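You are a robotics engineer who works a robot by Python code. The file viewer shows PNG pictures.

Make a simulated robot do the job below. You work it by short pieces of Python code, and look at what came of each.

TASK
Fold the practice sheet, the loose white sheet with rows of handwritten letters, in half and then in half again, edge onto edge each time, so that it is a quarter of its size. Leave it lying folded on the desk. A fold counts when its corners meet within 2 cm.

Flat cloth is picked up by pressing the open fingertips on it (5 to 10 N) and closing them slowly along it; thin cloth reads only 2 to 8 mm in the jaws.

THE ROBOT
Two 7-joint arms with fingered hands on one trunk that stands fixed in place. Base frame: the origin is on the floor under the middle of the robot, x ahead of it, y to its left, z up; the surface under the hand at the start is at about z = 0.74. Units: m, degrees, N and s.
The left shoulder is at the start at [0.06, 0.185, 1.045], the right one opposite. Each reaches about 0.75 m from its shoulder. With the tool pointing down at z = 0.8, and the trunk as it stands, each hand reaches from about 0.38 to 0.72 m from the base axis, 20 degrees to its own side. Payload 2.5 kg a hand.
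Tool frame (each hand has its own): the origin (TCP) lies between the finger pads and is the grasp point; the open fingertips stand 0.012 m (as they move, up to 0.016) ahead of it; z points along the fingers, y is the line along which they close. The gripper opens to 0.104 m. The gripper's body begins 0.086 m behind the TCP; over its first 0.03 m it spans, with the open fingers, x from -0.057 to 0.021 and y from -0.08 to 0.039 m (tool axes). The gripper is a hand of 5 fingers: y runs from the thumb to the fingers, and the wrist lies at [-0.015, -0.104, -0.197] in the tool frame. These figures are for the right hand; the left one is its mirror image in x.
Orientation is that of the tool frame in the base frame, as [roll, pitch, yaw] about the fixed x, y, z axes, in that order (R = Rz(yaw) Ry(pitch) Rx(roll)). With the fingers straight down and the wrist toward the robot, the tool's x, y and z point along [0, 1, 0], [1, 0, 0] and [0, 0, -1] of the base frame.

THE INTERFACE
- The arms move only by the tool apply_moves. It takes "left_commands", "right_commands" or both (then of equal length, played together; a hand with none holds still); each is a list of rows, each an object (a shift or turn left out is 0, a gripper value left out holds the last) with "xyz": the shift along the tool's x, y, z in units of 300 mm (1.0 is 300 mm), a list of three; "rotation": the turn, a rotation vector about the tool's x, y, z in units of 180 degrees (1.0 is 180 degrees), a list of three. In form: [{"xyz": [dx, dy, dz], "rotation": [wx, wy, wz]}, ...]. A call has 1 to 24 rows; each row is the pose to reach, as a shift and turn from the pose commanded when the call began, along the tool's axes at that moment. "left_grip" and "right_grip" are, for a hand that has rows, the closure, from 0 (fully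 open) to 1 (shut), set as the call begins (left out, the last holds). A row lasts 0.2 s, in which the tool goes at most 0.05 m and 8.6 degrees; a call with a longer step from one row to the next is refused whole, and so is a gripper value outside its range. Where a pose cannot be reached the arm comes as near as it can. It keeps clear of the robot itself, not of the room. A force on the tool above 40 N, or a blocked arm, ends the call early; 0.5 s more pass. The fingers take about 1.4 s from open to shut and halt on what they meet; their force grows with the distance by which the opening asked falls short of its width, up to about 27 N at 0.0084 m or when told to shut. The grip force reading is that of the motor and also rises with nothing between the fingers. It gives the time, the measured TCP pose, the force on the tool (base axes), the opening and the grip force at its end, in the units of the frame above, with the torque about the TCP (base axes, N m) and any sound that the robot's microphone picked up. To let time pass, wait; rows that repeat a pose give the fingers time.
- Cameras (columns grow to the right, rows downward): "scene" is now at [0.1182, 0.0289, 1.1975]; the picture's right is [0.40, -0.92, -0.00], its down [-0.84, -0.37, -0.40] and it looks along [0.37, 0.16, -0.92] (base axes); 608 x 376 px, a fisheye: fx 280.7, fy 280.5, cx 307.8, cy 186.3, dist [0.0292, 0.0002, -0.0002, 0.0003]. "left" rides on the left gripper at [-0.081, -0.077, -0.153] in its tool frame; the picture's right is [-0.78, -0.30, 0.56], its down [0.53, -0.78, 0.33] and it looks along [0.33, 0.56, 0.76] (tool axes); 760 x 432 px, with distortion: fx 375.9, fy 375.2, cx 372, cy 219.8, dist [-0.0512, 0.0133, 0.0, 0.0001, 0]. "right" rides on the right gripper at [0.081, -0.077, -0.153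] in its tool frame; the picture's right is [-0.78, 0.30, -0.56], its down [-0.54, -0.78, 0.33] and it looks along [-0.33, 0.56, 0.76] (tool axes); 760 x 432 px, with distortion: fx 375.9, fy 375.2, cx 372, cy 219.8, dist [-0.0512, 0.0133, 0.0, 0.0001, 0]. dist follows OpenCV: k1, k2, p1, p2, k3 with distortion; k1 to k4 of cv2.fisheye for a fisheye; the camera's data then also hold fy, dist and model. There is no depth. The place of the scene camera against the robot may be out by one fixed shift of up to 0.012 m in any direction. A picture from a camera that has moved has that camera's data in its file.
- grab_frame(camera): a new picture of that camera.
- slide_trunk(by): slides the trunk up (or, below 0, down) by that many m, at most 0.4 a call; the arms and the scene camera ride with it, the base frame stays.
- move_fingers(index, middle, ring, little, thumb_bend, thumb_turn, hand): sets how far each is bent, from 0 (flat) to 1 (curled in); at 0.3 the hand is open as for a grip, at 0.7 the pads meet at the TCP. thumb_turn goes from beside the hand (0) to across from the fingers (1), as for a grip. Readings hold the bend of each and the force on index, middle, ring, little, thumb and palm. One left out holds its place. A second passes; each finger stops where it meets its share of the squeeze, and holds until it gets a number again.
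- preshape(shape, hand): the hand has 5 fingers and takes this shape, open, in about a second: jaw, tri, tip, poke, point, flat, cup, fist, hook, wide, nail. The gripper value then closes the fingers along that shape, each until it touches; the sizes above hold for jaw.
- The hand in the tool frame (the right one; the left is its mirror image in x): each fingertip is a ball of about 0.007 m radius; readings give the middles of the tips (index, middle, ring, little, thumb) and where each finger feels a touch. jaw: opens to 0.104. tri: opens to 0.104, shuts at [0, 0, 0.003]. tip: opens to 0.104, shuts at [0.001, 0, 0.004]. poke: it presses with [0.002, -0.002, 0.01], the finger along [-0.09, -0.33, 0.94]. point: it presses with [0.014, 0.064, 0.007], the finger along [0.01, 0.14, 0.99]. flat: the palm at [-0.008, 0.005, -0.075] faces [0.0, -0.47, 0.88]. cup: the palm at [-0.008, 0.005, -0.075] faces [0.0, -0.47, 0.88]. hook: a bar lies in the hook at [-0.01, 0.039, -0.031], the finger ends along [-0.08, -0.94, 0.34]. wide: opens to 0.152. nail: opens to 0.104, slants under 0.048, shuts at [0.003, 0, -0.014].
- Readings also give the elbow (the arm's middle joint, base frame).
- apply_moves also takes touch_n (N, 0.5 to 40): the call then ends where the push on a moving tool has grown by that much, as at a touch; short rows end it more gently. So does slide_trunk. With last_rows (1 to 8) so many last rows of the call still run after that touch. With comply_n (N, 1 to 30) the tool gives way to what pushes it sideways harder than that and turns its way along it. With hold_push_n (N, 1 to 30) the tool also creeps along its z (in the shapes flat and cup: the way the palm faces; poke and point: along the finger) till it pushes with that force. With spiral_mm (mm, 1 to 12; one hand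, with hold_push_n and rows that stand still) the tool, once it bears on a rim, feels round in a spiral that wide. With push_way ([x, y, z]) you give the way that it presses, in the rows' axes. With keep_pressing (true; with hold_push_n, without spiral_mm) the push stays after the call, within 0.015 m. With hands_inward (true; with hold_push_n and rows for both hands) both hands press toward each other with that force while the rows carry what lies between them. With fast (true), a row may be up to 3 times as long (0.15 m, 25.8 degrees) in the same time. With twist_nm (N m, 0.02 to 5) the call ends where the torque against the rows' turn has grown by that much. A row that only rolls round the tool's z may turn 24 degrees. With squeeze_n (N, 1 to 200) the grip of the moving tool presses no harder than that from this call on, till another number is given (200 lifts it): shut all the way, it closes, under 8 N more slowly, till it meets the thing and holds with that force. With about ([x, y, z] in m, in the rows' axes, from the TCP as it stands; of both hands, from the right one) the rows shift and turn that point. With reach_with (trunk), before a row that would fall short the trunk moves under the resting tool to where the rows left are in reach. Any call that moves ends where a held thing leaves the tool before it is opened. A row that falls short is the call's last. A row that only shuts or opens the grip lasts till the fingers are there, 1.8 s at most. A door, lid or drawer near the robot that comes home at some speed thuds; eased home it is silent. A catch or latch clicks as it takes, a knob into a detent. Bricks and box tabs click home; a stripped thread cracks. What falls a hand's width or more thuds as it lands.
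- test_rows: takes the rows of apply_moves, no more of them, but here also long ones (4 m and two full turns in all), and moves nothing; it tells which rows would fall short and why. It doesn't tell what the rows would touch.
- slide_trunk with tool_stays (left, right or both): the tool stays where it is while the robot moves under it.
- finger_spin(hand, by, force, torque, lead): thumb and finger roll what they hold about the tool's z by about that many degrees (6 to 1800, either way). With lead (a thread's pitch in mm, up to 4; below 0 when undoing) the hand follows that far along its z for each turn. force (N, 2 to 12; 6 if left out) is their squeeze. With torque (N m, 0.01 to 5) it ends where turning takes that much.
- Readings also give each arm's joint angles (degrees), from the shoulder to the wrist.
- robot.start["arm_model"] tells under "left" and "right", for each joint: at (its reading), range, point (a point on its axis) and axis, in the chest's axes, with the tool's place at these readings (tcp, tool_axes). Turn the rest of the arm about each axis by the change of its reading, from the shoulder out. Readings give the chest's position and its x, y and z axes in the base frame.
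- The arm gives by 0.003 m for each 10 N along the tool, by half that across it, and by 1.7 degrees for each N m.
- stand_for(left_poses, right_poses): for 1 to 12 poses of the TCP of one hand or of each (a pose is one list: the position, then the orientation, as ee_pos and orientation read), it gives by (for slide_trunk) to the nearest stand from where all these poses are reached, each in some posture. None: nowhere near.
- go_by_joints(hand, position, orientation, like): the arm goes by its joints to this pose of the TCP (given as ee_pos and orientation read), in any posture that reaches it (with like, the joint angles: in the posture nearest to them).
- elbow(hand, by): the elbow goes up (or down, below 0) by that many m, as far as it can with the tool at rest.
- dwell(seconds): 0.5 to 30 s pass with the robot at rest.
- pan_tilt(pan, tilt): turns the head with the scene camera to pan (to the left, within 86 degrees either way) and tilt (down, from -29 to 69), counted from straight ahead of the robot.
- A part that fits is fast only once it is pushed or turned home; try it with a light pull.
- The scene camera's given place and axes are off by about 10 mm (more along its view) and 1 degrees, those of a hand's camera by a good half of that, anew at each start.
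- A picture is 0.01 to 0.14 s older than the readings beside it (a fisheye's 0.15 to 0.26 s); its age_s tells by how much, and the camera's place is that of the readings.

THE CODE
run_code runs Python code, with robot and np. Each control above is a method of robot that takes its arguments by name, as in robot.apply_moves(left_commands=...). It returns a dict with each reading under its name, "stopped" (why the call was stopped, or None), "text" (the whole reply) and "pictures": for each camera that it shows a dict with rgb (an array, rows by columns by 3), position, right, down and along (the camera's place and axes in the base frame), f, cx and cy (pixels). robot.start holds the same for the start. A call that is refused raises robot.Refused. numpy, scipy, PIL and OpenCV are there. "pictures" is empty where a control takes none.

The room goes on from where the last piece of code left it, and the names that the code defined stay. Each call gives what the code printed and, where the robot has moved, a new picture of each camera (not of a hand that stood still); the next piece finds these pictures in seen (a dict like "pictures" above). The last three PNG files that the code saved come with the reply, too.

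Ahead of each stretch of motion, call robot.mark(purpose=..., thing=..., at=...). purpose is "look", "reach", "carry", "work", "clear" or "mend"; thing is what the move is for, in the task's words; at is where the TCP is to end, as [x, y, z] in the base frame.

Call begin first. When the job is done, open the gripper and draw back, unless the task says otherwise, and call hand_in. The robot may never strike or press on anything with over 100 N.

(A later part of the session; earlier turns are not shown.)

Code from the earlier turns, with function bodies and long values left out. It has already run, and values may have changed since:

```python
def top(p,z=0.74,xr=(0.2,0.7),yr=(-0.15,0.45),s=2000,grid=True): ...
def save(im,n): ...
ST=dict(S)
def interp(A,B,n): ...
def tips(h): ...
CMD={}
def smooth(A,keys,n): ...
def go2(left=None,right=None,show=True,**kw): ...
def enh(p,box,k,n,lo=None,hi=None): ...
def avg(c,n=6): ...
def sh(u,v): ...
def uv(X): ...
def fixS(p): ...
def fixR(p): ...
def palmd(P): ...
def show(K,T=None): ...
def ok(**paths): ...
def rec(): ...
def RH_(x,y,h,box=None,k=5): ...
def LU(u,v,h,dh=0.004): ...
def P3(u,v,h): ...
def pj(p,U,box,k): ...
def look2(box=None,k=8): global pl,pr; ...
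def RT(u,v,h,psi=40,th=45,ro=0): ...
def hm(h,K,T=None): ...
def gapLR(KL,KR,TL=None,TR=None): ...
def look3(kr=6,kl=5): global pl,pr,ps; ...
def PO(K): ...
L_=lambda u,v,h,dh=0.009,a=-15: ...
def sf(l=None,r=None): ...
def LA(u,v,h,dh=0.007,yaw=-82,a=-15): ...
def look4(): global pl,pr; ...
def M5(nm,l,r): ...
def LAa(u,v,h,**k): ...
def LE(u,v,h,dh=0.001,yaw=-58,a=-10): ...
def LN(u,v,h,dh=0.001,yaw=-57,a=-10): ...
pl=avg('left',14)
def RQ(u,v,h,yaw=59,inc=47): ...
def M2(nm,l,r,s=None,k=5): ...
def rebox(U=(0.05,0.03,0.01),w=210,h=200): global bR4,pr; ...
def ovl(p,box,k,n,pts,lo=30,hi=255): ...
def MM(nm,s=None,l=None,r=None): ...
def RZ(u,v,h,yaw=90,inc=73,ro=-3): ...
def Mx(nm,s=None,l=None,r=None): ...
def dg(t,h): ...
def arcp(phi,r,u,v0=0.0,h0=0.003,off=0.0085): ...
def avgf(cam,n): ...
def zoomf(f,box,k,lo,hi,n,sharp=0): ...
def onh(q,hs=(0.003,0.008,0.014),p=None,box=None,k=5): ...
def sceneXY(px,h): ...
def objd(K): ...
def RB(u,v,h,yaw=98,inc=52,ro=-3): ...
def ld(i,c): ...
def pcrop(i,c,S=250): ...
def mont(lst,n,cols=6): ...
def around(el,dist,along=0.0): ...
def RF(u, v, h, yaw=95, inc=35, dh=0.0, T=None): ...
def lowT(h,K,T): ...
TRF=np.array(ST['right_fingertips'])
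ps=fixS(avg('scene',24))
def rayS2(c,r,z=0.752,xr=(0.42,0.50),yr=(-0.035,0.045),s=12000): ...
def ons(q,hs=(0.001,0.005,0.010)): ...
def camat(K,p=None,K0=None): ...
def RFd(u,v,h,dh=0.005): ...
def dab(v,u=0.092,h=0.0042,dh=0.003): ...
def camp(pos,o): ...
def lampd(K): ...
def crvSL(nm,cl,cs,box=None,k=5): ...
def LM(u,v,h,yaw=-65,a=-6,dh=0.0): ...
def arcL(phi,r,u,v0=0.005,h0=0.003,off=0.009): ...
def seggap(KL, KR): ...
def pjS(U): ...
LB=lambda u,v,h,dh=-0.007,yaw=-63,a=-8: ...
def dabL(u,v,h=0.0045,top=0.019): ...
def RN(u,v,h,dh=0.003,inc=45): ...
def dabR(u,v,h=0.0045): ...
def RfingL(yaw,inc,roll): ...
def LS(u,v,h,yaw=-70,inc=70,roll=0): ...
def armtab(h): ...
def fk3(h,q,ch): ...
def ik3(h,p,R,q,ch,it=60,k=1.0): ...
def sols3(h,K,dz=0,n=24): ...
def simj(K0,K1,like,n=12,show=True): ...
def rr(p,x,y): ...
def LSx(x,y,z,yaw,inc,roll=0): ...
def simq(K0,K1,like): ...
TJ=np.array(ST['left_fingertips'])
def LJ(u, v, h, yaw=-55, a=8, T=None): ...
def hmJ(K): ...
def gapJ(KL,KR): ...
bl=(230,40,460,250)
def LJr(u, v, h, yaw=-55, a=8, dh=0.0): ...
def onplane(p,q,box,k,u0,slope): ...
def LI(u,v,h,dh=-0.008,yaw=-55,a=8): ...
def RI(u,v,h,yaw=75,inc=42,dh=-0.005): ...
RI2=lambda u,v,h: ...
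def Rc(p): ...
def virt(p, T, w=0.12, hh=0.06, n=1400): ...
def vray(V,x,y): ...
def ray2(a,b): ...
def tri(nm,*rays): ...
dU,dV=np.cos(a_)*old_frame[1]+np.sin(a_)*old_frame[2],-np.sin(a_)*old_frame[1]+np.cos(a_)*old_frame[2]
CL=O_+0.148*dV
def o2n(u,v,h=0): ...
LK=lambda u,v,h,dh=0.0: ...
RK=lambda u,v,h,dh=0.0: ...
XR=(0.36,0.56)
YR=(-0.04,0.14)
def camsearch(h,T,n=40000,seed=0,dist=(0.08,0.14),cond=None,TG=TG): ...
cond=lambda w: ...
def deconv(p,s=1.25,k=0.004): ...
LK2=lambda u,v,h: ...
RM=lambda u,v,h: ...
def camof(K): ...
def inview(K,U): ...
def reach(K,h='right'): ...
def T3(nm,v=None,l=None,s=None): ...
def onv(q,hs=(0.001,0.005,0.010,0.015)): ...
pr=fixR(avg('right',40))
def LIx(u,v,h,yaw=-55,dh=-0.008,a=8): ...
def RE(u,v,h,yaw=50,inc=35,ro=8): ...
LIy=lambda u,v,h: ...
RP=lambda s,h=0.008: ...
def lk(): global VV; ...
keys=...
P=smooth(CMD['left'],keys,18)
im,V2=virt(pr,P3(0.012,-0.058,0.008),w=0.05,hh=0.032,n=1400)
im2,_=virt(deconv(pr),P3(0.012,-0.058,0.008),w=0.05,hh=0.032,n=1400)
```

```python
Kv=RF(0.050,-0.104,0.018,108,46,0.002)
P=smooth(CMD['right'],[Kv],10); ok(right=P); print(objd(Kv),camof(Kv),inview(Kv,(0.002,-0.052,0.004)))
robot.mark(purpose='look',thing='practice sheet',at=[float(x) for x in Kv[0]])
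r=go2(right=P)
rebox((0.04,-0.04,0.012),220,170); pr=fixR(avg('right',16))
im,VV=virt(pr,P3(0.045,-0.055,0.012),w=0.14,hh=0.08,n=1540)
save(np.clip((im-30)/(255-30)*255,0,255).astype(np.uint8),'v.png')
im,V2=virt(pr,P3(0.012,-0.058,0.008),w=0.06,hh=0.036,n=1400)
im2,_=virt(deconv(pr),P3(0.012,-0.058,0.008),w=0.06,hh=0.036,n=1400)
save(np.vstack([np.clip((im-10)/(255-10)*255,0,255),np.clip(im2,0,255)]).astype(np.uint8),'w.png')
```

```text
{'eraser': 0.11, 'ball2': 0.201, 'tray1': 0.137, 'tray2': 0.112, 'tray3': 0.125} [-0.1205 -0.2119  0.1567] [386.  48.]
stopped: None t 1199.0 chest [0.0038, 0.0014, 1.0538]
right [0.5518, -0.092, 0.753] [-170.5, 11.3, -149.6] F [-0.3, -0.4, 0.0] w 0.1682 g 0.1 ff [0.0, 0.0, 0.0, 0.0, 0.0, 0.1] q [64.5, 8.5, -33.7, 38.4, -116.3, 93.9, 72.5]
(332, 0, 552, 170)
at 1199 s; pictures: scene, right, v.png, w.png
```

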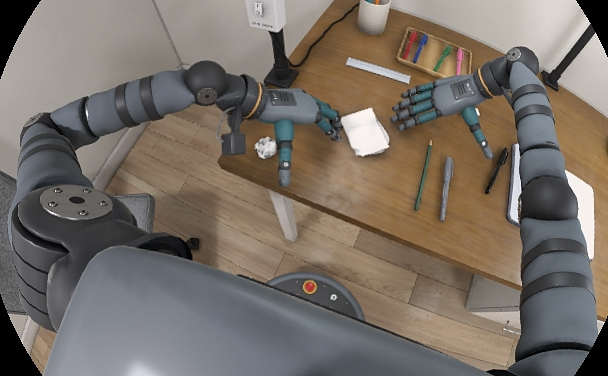

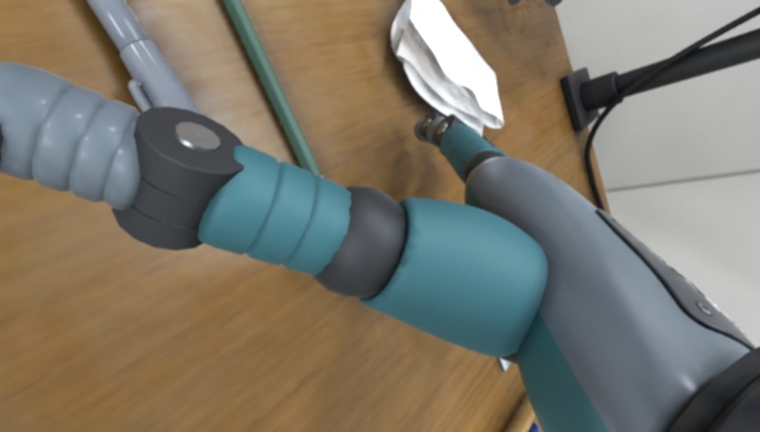

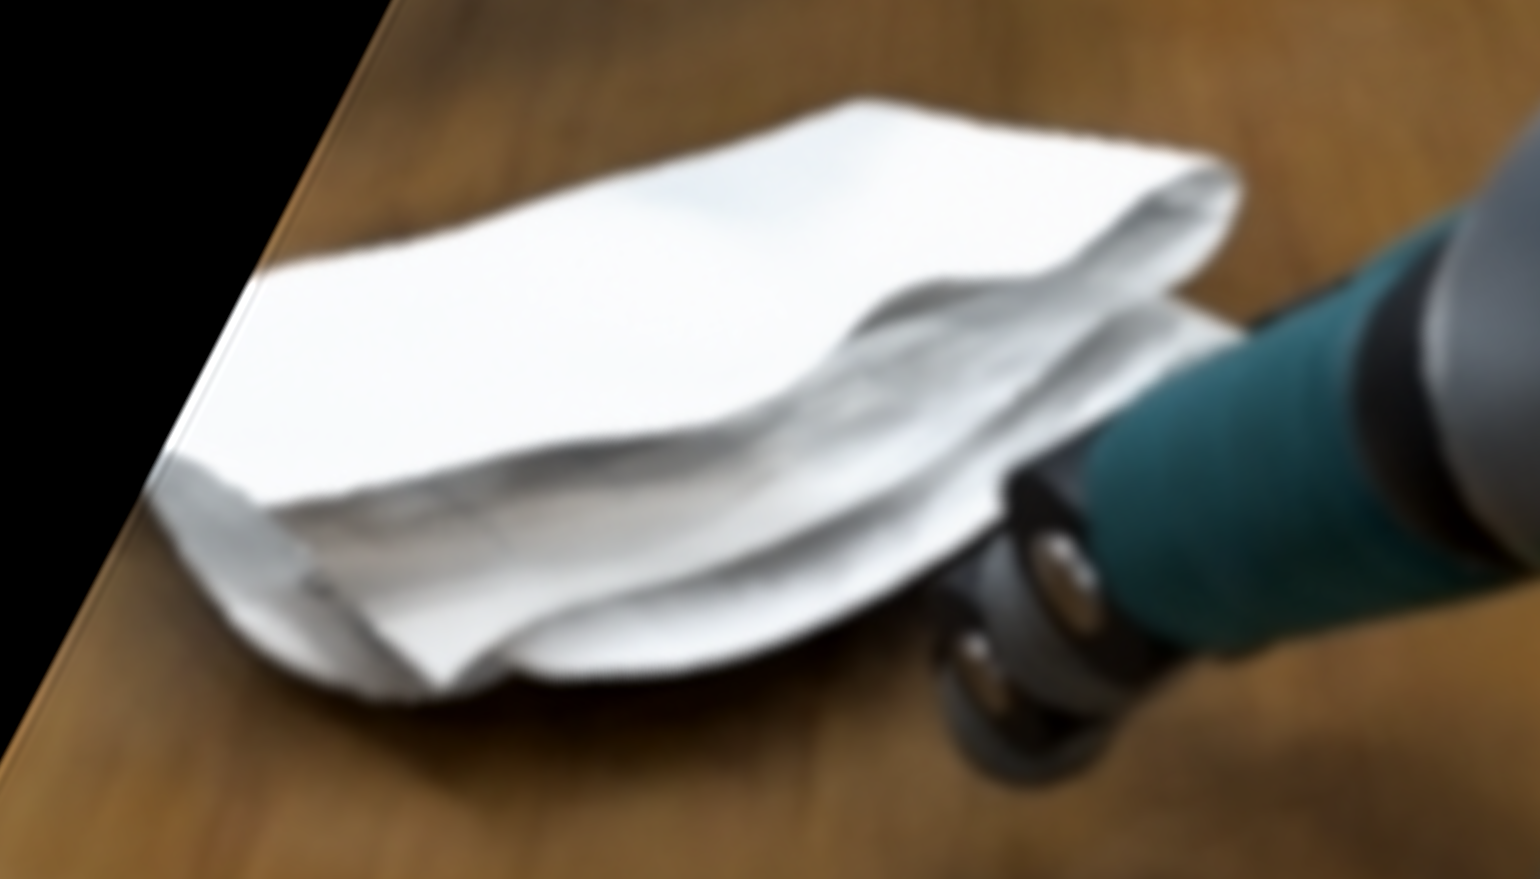

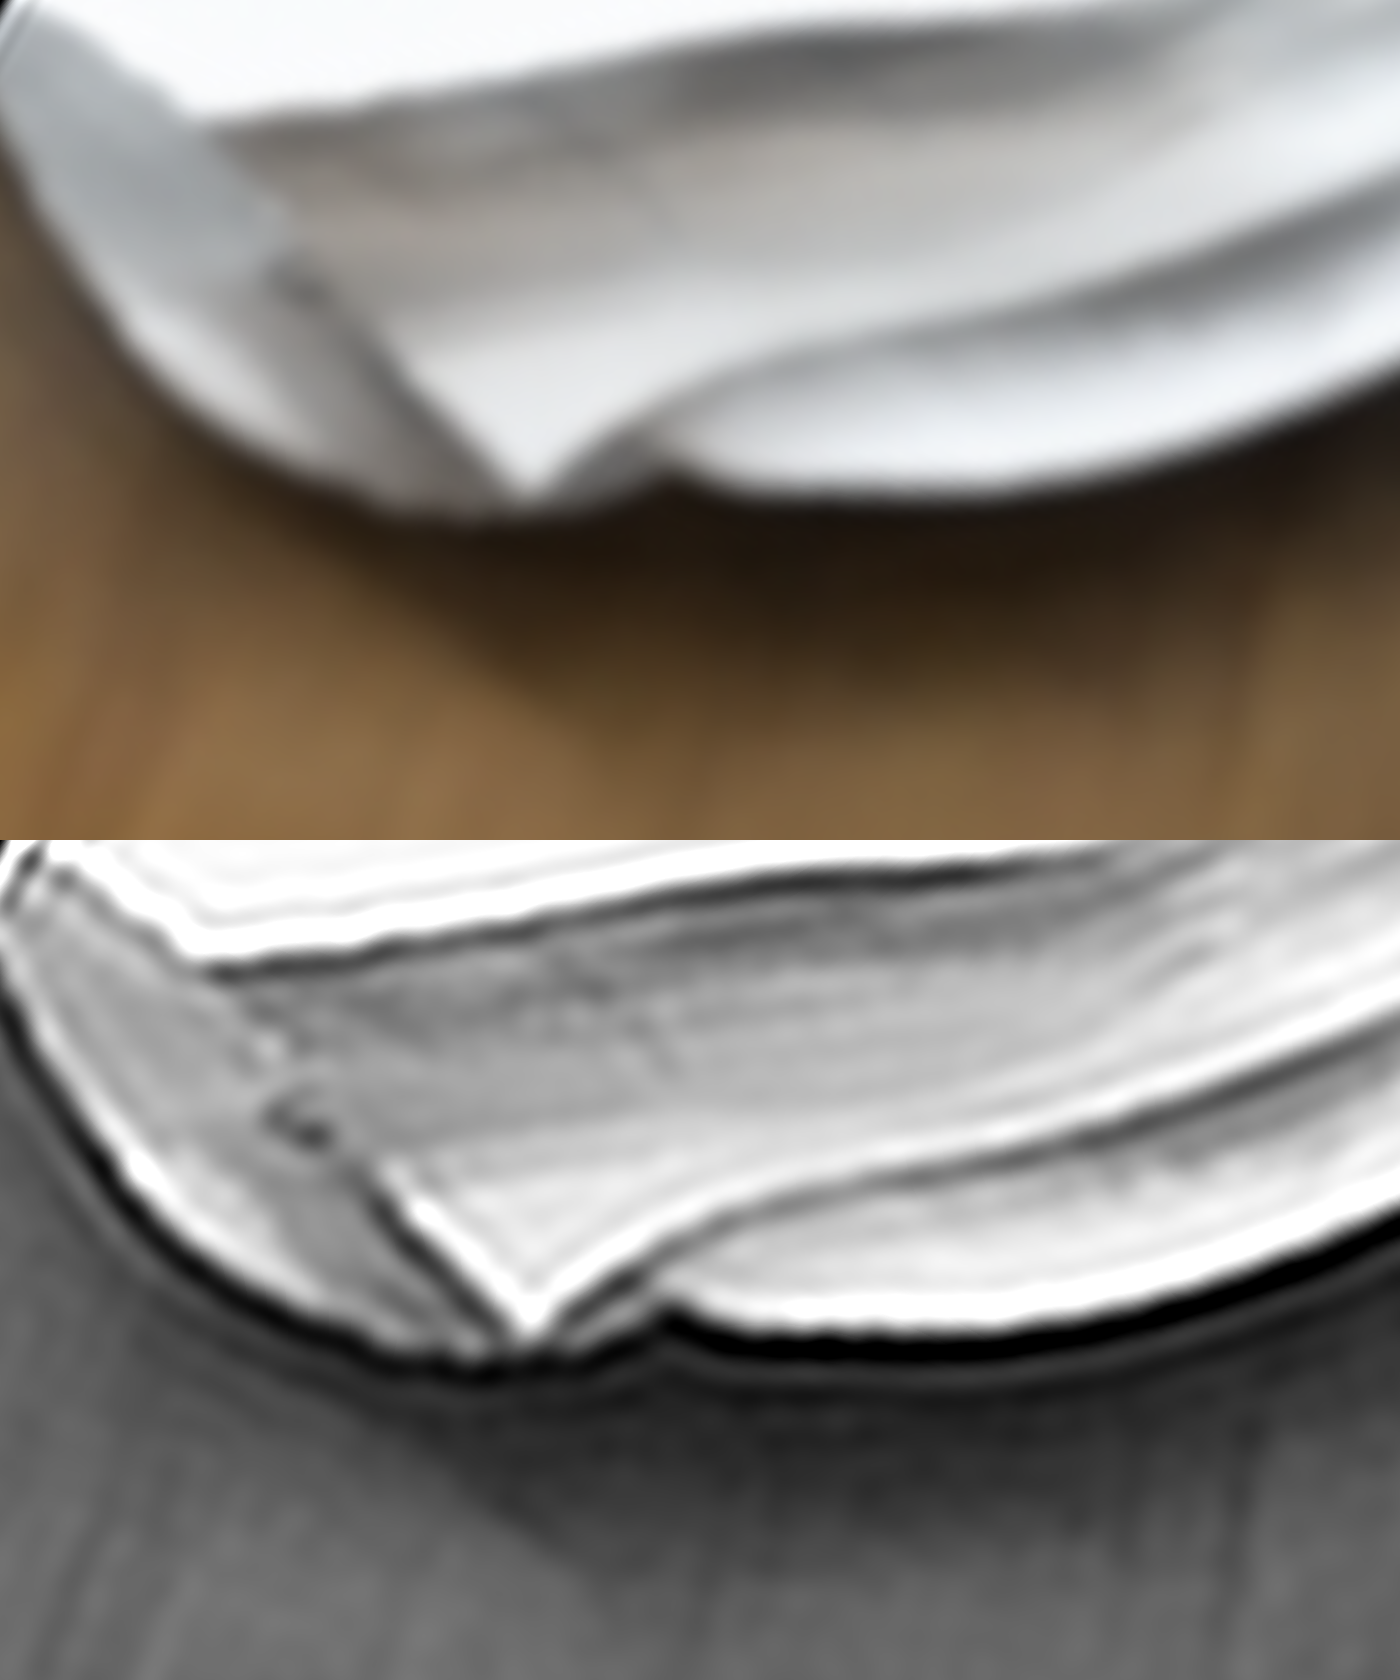

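```python
def pv(V,U):
    o,T,rt,up,xs,ys=V; d=P3(*(np.array(U)/1000))-o; a=(T-o); d=d*(a@a)/(d@a); q=o+d-T
    return int(round((q@rt-xs[0])/(xs[1]-xs[0]))),int(round((q@up-ys[0])/(ys[1]-ys[0])))
prev=dict(LL=[[9,-52,1],[4,-54,5],[-3,-56,10],[-10,-58,15]],LLb=[[5,-40,1],[0,-42,5],[-7,-45,10],[-14,-47,15]],UR=[[17,-58,1],[11,-59,5],[4,-61,10],[-4,-63,15]],UL2=[[23,-62,1],[17,-64,5],[10,-66,10],[3,-67,15]],UL3=[[38,-73,1],[31,-74,5],[23,-75,10],[16,-77,15]],LR=[[-5.4,-51.3,28.5]])
for n,L in prev.items(): print(n,[pv(V2,U) for U in L])
T3('LR',v=(262,503),l=(756,286))
ps=fixS(avg('scene',24)); 
im=top(ps,0.745,(0.41,0.47),(-0.015,0.035),18000); save(im,'s2.png')
pl=avg('left',8); enh(pl,(350,80,430,190),10,'l2.png',30,255)
```

```text
LL [(558, 514), (497, 507), (395, 498), (286, 490)]
LLb [(318, 428), (253, 418), (159, 418), (45, 407)]
UR [(785, 504), (697, 495), (602, 487), (481, 487)]
UL2 [(947, 492), (879, 493), (789, 484), (677, 464)]
UL3 [(1364, 471), (1274, 470), (1164, 460), (1081, 450)]
LR [(261, 98)]
LR [-6.2, -50.6, 28.8] [1.7, 1.7]
at 1199 s; pictures: s2.png, l2.png
```

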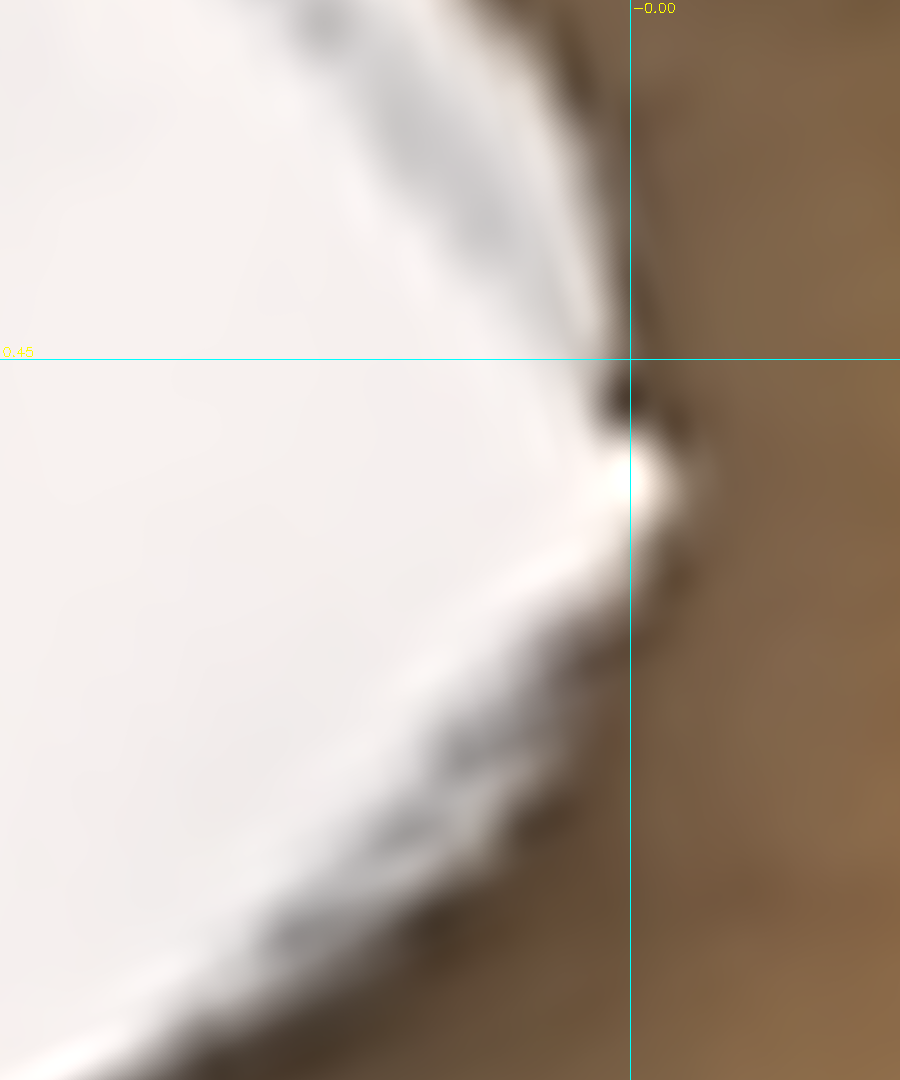

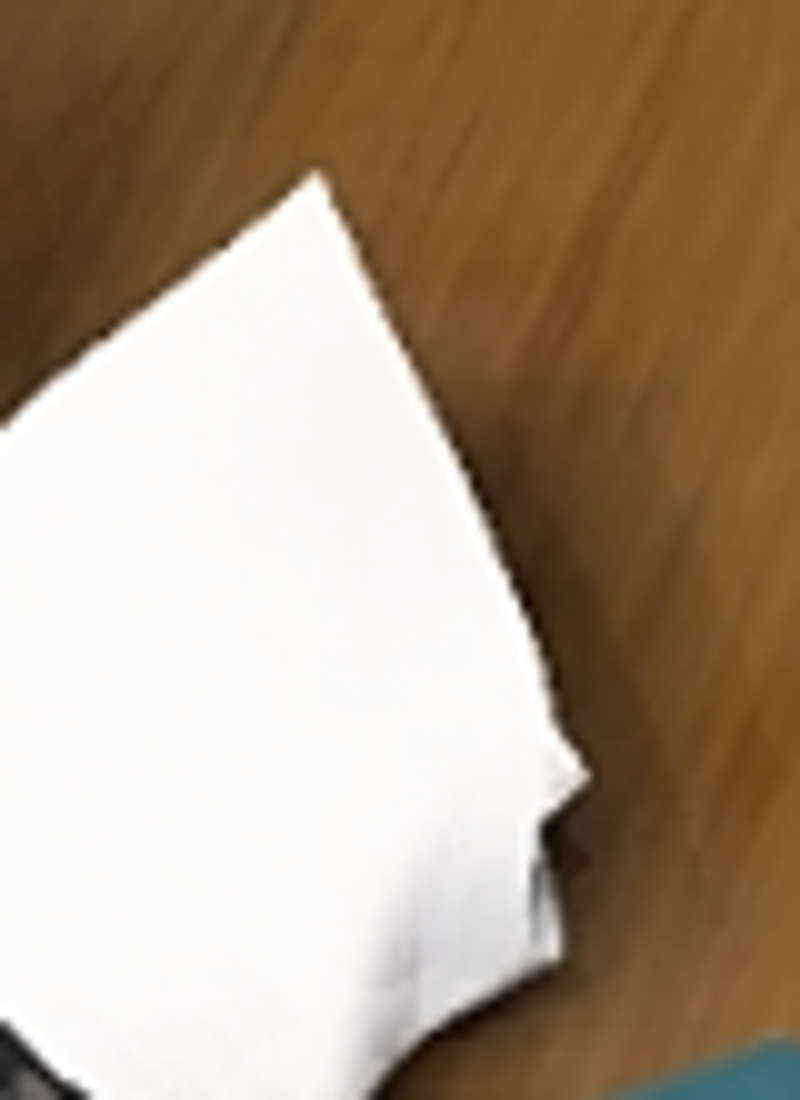

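```python
for q in [(438,818),(370,755),(300,660),(240,585),(195,535),(160,455),(400,185)]: print(q,ons(q,(0.003,0.008,0.028)))
T3('CR',v=(1225,170),s=(400,185)); T3('nose',v=(868,100),s=(160,450))
a=np.array(ons((370,755),(0.005,))[0][:2]); b=np.array(ons((195,535),(0.005,))[0][:2]); print(a,b,np.degrees(np.arctan2(*(b-a)[::-1])))
```

```text
(438, 818) [[15, 9, 3], [13, 11, 8], [4, 20, 28]]
(370, 755) [[33, 8, 3], [31, 10, 8], [22, 19, 28]]
(300, 660) [[56, 2, 3], [54, 4, 8], [44, 13, 28]]
(240, 585) [[75, -2, 3], [72, 1, 8], [61, 10, 28]]
(195, 535) [[89, -4, 3], [86, -1, 8], [74, 8, 28]]
(160, 455) [[104, -12, 3], [101, -9, 8], [89, 0, 28]]
(400, 185) [[102, -84, 3], [99, -81, 8], [86, -68, 28]]
CR [89.1, -70.5, 27.0] [2.0, 2.0]
nose [104.3, -11.4, 8.8] [2.8, 2.8]
[32  9] [87 -3] -12.308015817427927
at 1199 s; pictures: none, as the robot has not moved
```

```python
FR_old=(CL.copy(),dU.copy(),dV.copy())
p0=sh(0.032,0.009); th=np.radians(-12); 
dU2=np.cos(th)*dU+np.sin(th)*dV; dV2=-np.sin(th)*dU+np.cos(th)*dV
dU,dV=dU2,dV2; CL=p0-0.025*dU+0.148*dV; print(uv(np.r_[p0,0.74]))
LB=lambda u,v,h,dh=0.0: LJr(u,v,h,-51,8,dh)
RK=lambda u,v,h,dh=0.0,yaw=95,inc=42: RF(u,v,h,yaw,inc,dh)
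KL=LB(0.072,0.0125,0.004); KR=RK(0.082,-0.030,0.024)
show(KL,TJ); show(KR,TRF); print(lampd(KL),np.min(palmd(KL)),gapJ(KL,RK(0.082,-0.016,0.004)))
PL=smooth(CMD['left'],[LB(0.070,0.018,0.016),KL],12)
PR=smooth(CMD['right'],[RK(0.072,-0.085,0.042,0.001,102,44),RK(0.080,-0.045,0.042),KR],12)
ok(left=PL,right=PR); print(min(gapJ(a,b) for a,b in zip(PL,PR)))
robot.mark(purpose='reach',thing='practice sheet',at=[float(x) for x in KR[0]])
r=go2(left=PL,right=PR)
rebox((0.055,-0.02,0.01),230,200); look3()
```

```text
[[ 0.025 -0.     0.   ]]
[[0.0549, 0.0168, 0.0054], [0.072, 0.0125, 0.004], [0.0882, 0.0125, 0.0054], [0.1106, 0.0192, 0.022], [-0.0373, 0.1285, 0.0892]]
[[0.0568, -0.0314, 0.024], [0.082, -0.03, 0.024], [0.0973, -0.0452, 0.0341], [0.1054, -0.0686, 0.0549], [-0.094, -0.1198, 0.0739]]
0.078 0.049 0.0112
0.0268
stopped: None t 1202.6 chest [0.0036, 0.0015, 1.0538]
left [0.3946, 0.1415, 0.7422] [170.9, 6.8, 38.8] F [1.1, 0.7, 4.1] w 0.1548 g 2.0 ff [0.0, 3.6, 0.0, 0.0, 0.1, 0.1] q [32.1, 66.1, -51.9, 114.6, 81.7, -39.3, -14.8]
right [0.4994, -0.0278, 0.7517] [-174.1, 15.1, -160.8] F [-0.3, -0.2, 0.2] w 0.1682 g 0.1 ff [0.0, 0.0, 0.1, 0.0, 0.1, 0.0] q [47.8, 13.0, -34.8, 74.6, -117.0, 88.2, 101.1]
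(296, 21, 526, 221)
R [[0.082, -0.031, 0.0225]] L [[0.0564, 0.0111, 0.0092], [0.0724, 0.0089, 0.0077]]
at 1203 s; pictures: scene, right, left, r.png, s.png, l.png
```

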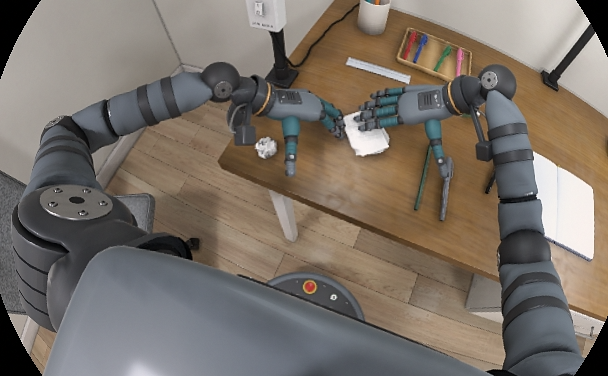

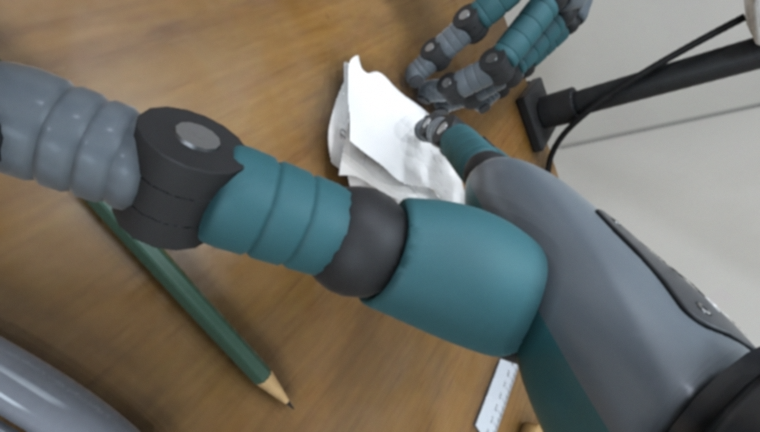

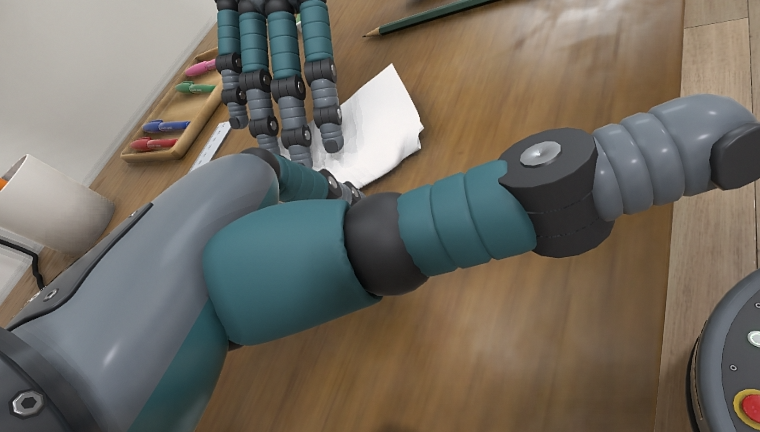

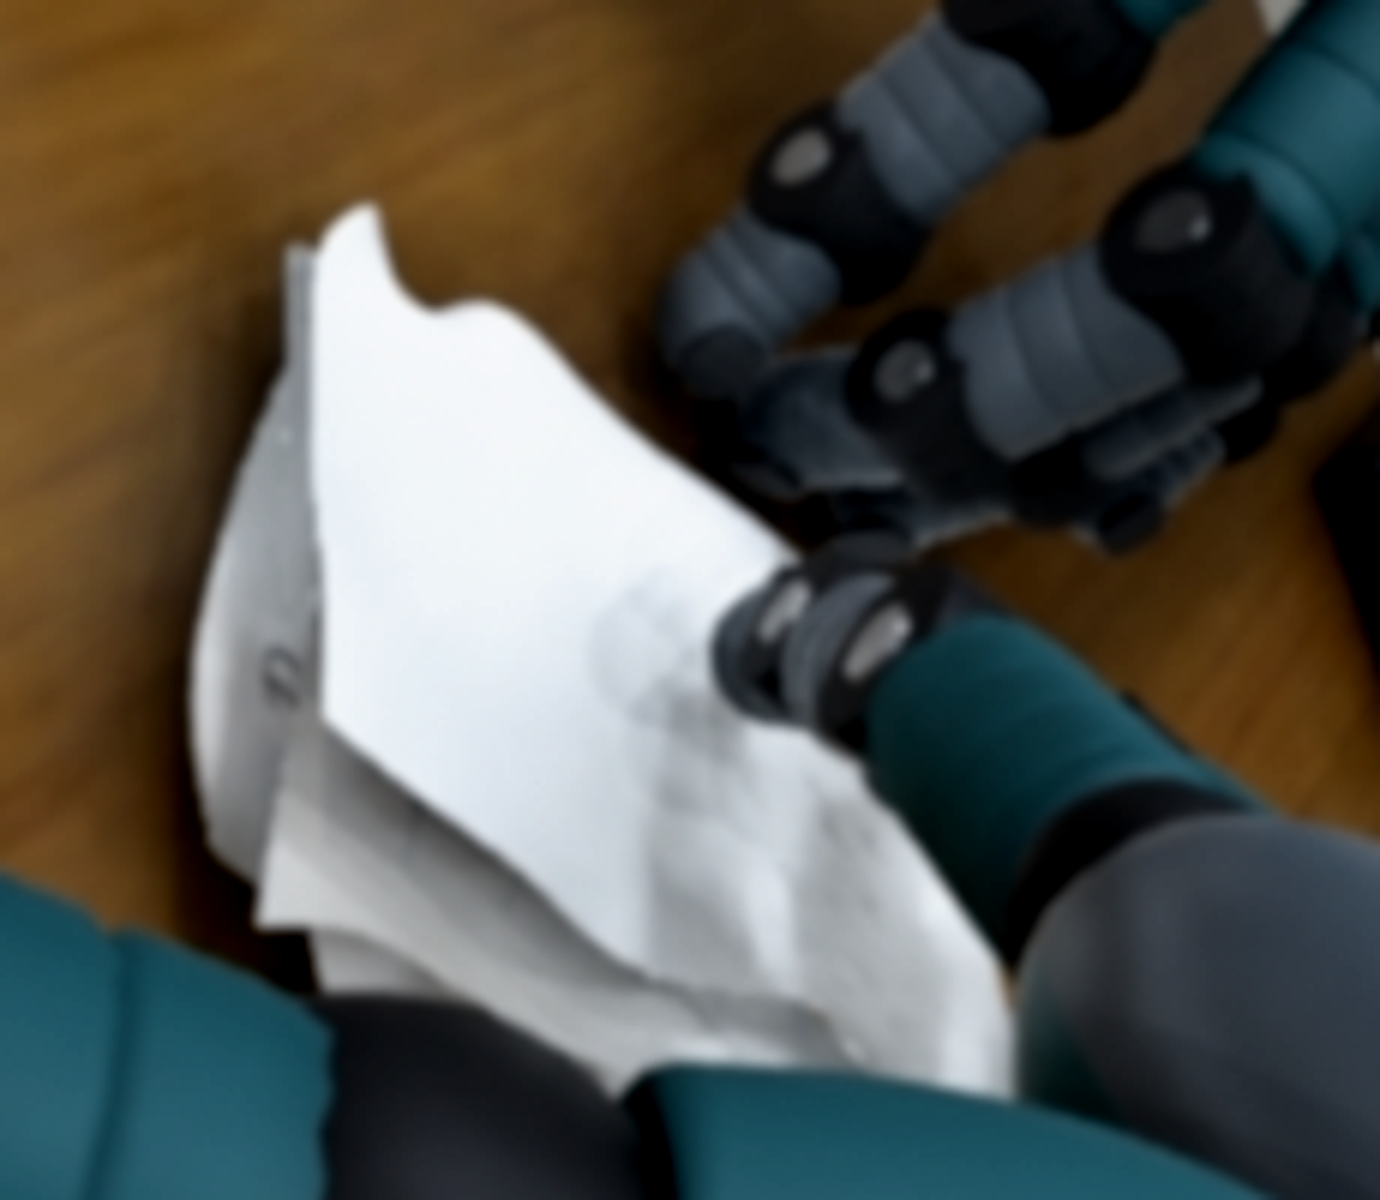

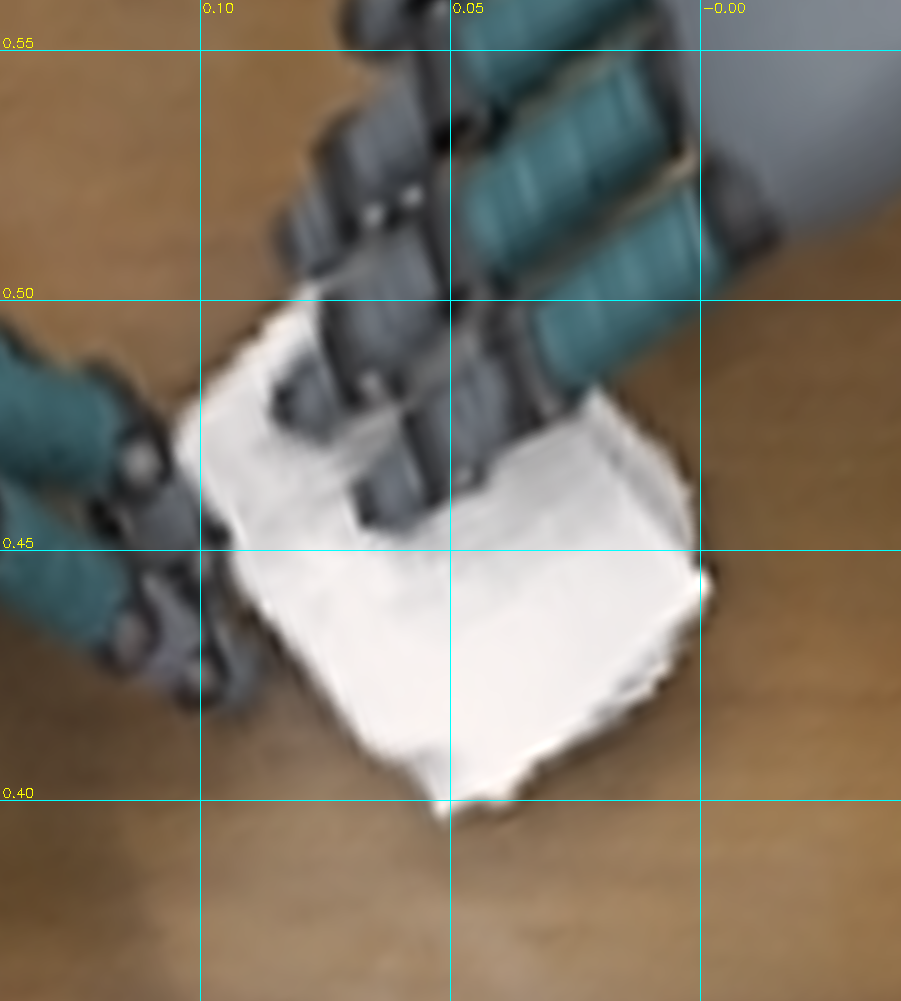

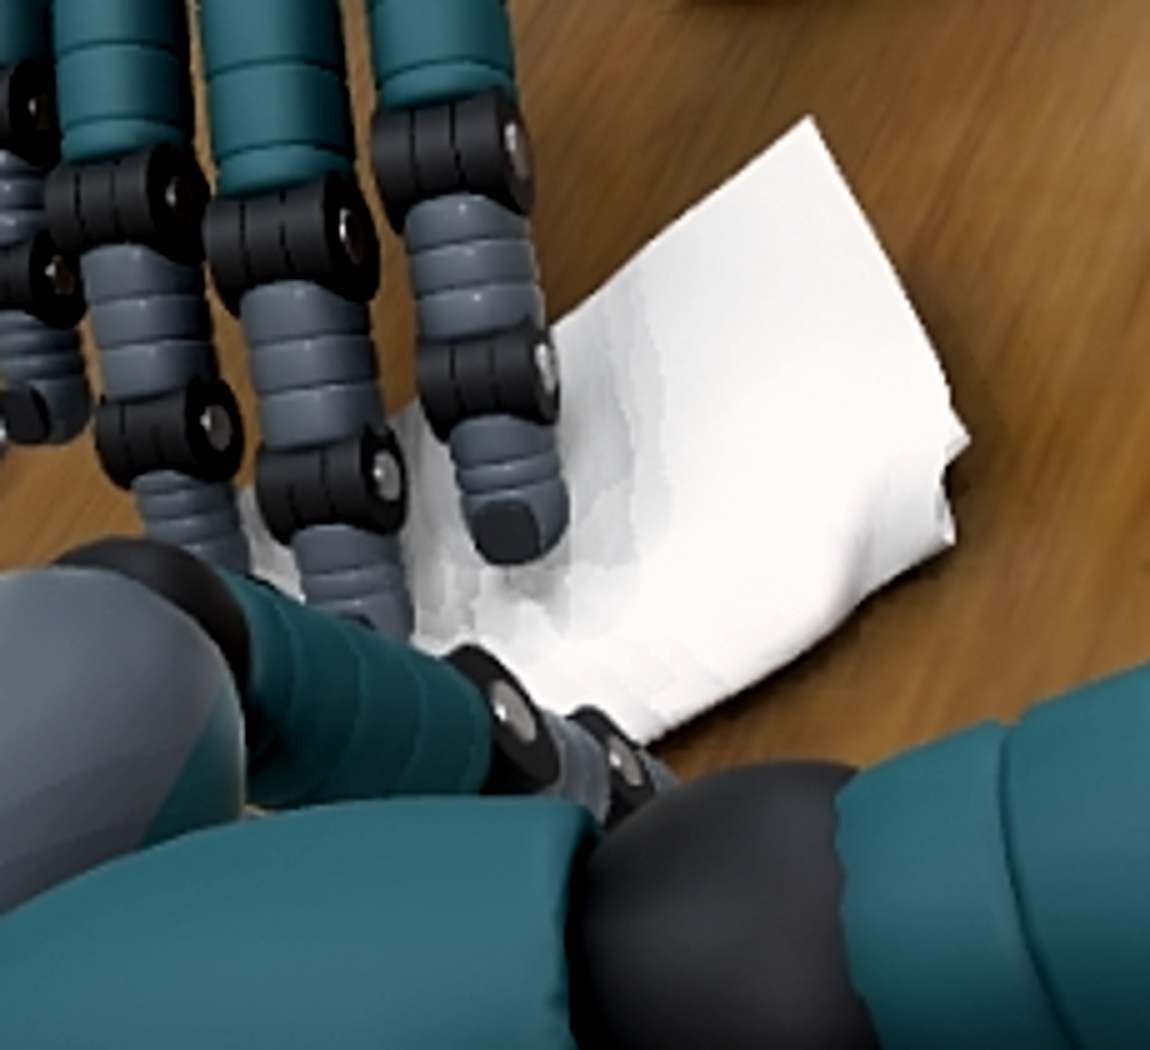

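```python
robot.mark(purpose='work',thing='practice sheet',at=[float(x) for x in RK(0.082,-0.027,0.003)[0]])
P=smooth(CMD['right'],[RK(0.082,-0.033,0.012),RK(0.082,-0.033,0.0035)],6); r=go2(right=P,touch_n=10)
P=interp(CMD['right'],RK(0.082,-0.026,0.0035),5); r=go2(right=P,touch_n=10)
print(ST['left_wrist_force'],ST['left_finger forces']); avg('right',4); look3()
```

```text
stopped: None t 1204.3 chest [0.0016, 0.0018, 1.0553]
right [0.5009, -0.0293, 0.734] [-174.9, 15.3, -160.9] F [0.4, -0.7, 3.3] w 0.169 g 0.0 ff [0.1, 0.0, 0.0, 0.0, 0.1, 0.1] q [46.5, 13.0, -34.9, 71.8, -116.6, 85.7, 98.0]
stopped: None t 1205.8 chest [0.0017, 0.0019, 1.0553]
right [0.4955, -0.0241, 0.7342] [-175.2, 15.3, -161.2] F [1.3, -1.1, 4.0] w 0.1689 g 0.1 ff [0.1, 0.0, 0.0, 0.1, 0.0, 0.1] q [45.9, 12.8, -35.2, 73.1, -117.0, 85.5, 99.2]
[1.0, -0.3, 6.8] [0.0, 6.1, 0.1, 0.0, 0.1, 0.0]
R [[0.0817, -0.0244, 0.0086]] L [[0.0557, 0.0115, 0.0115], [0.0714, 0.0097, 0.0073]]
at 1206 s; pictures: scene, right, r.png, s.png, l.png
```

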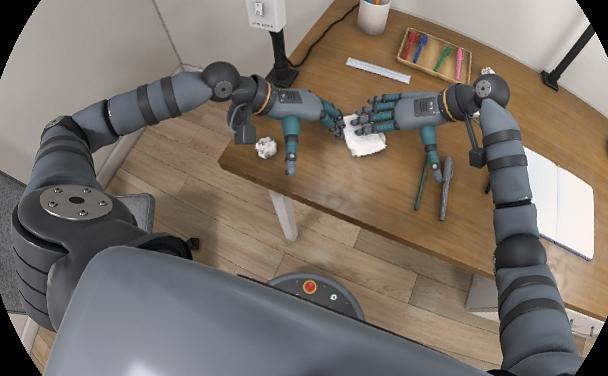

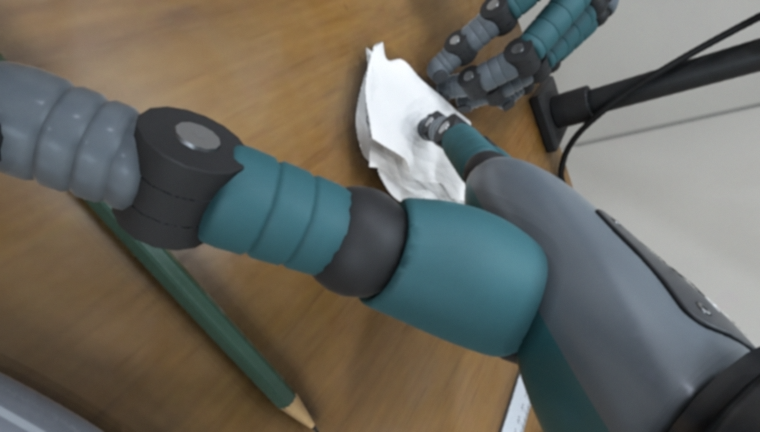

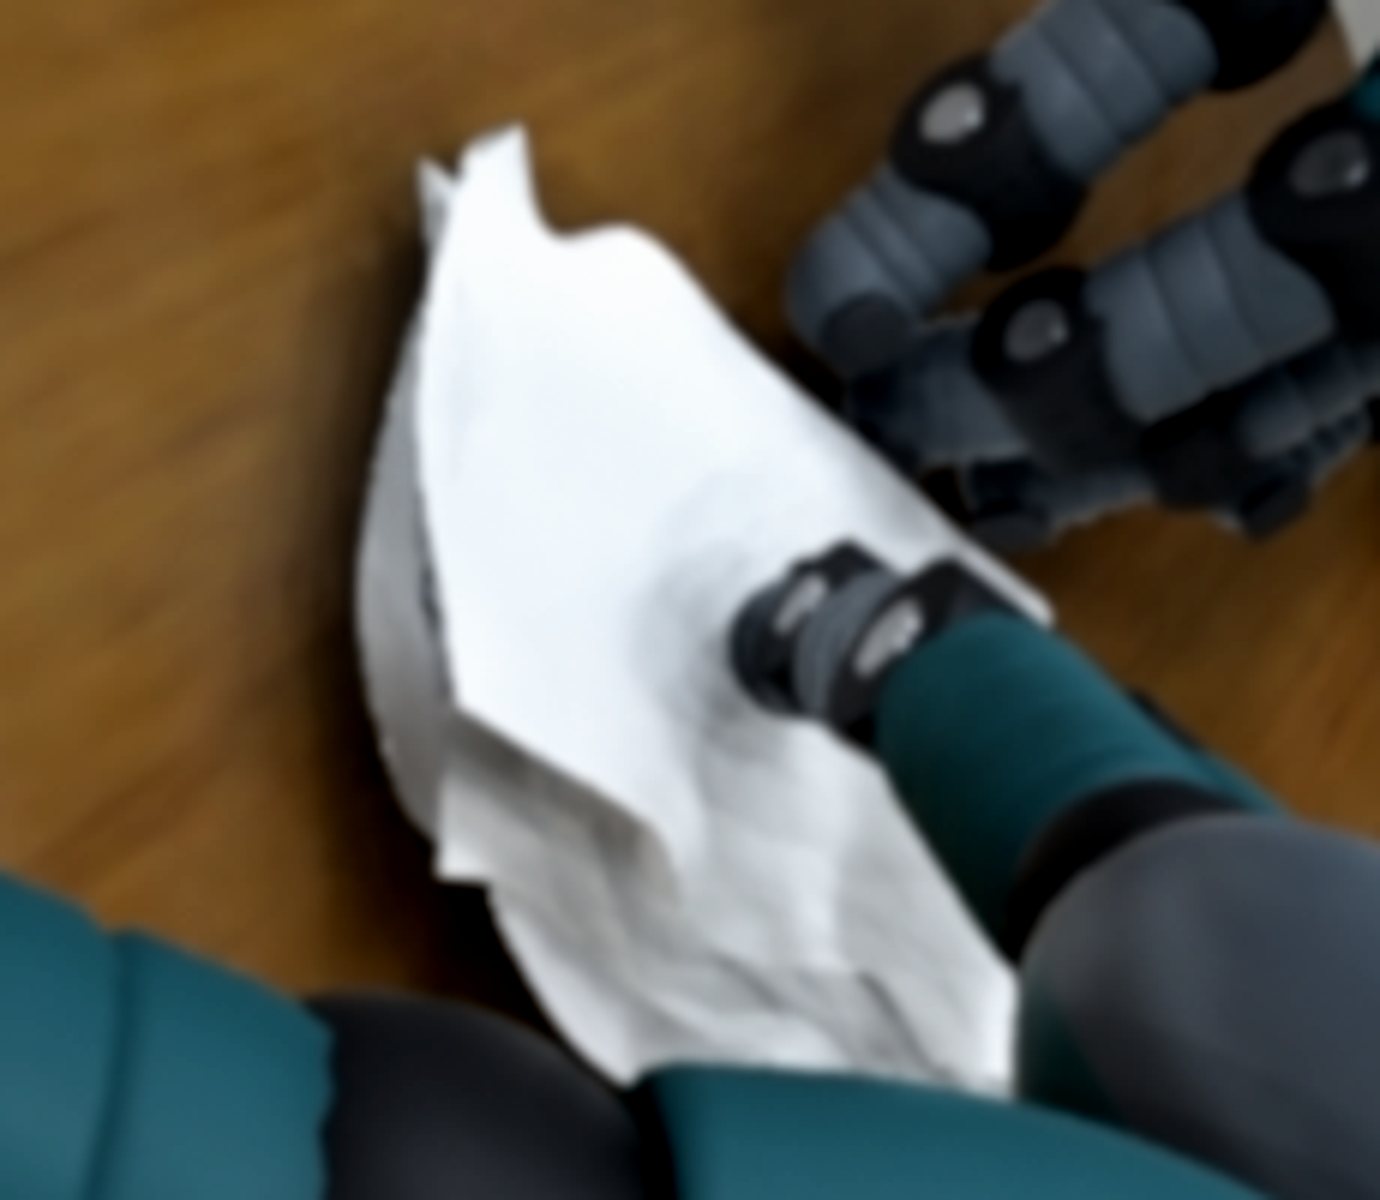

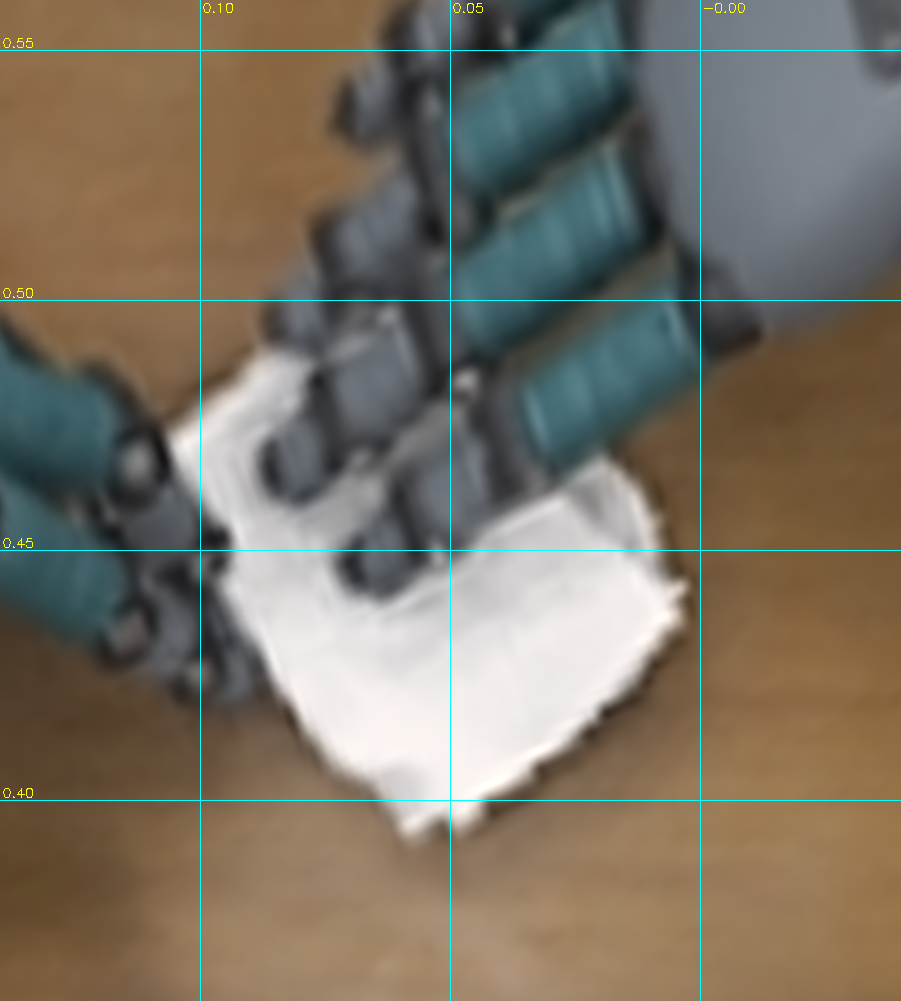

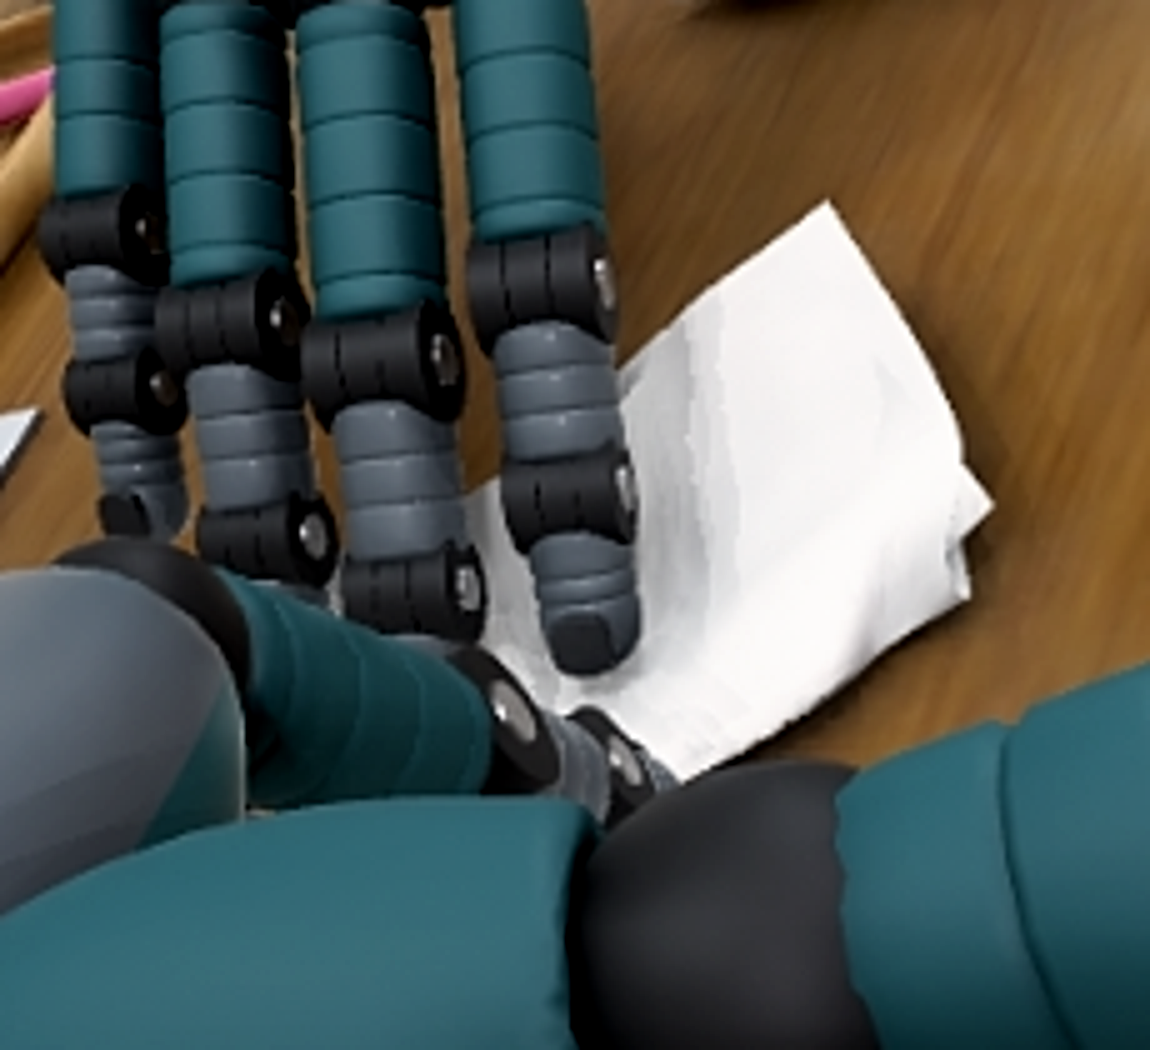

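```python
K1=RK(0.0825,-0.0195,0.003,0.0,99)
robot.mark(purpose='work',thing='practice sheet',at=[float(x) for x in K1[0]])
P=interp(CMD['right'],K1,5); ok(right=P); r=go2(right=P,touch_n=10)
print(ST['left_wrist_force'],ST['left_finger forces'],uv(tips('right')[:3]).round(4).tolist()); avg('right',4); look3()
```

```text
stopped: None t 1207.3 chest [0.002, 0.0014, 1.0552]
right [0.5008, -0.017, 0.7339] [-175.5, 15.5, -157.3] F [0.7, -3.9, 6.0] w 0.1687 g 0.1 ff [0.1, 0.0, 0.0, 0.1, 0.0, 0.1] q [48.1, 11.1, -35.9, 68.6, -115.4, 86.2, 94.6]
[-0.6, 0.8, 4.0] [0.0, 4.2, 0.0, 0.1, 0.0, 0.0] [[0.0575, -0.0239, 0.0074], [0.0833, -0.0206, 0.0074], [0.0989, -0.0352, 0.0178]]
R [[0.0833, -0.0206, 0.0074]] L [[0.0556, 0.0121, 0.0112], [0.0719, 0.0104, 0.0078]]
at 1207 s; pictures: scene, right, r.png, s.png, l.png
```

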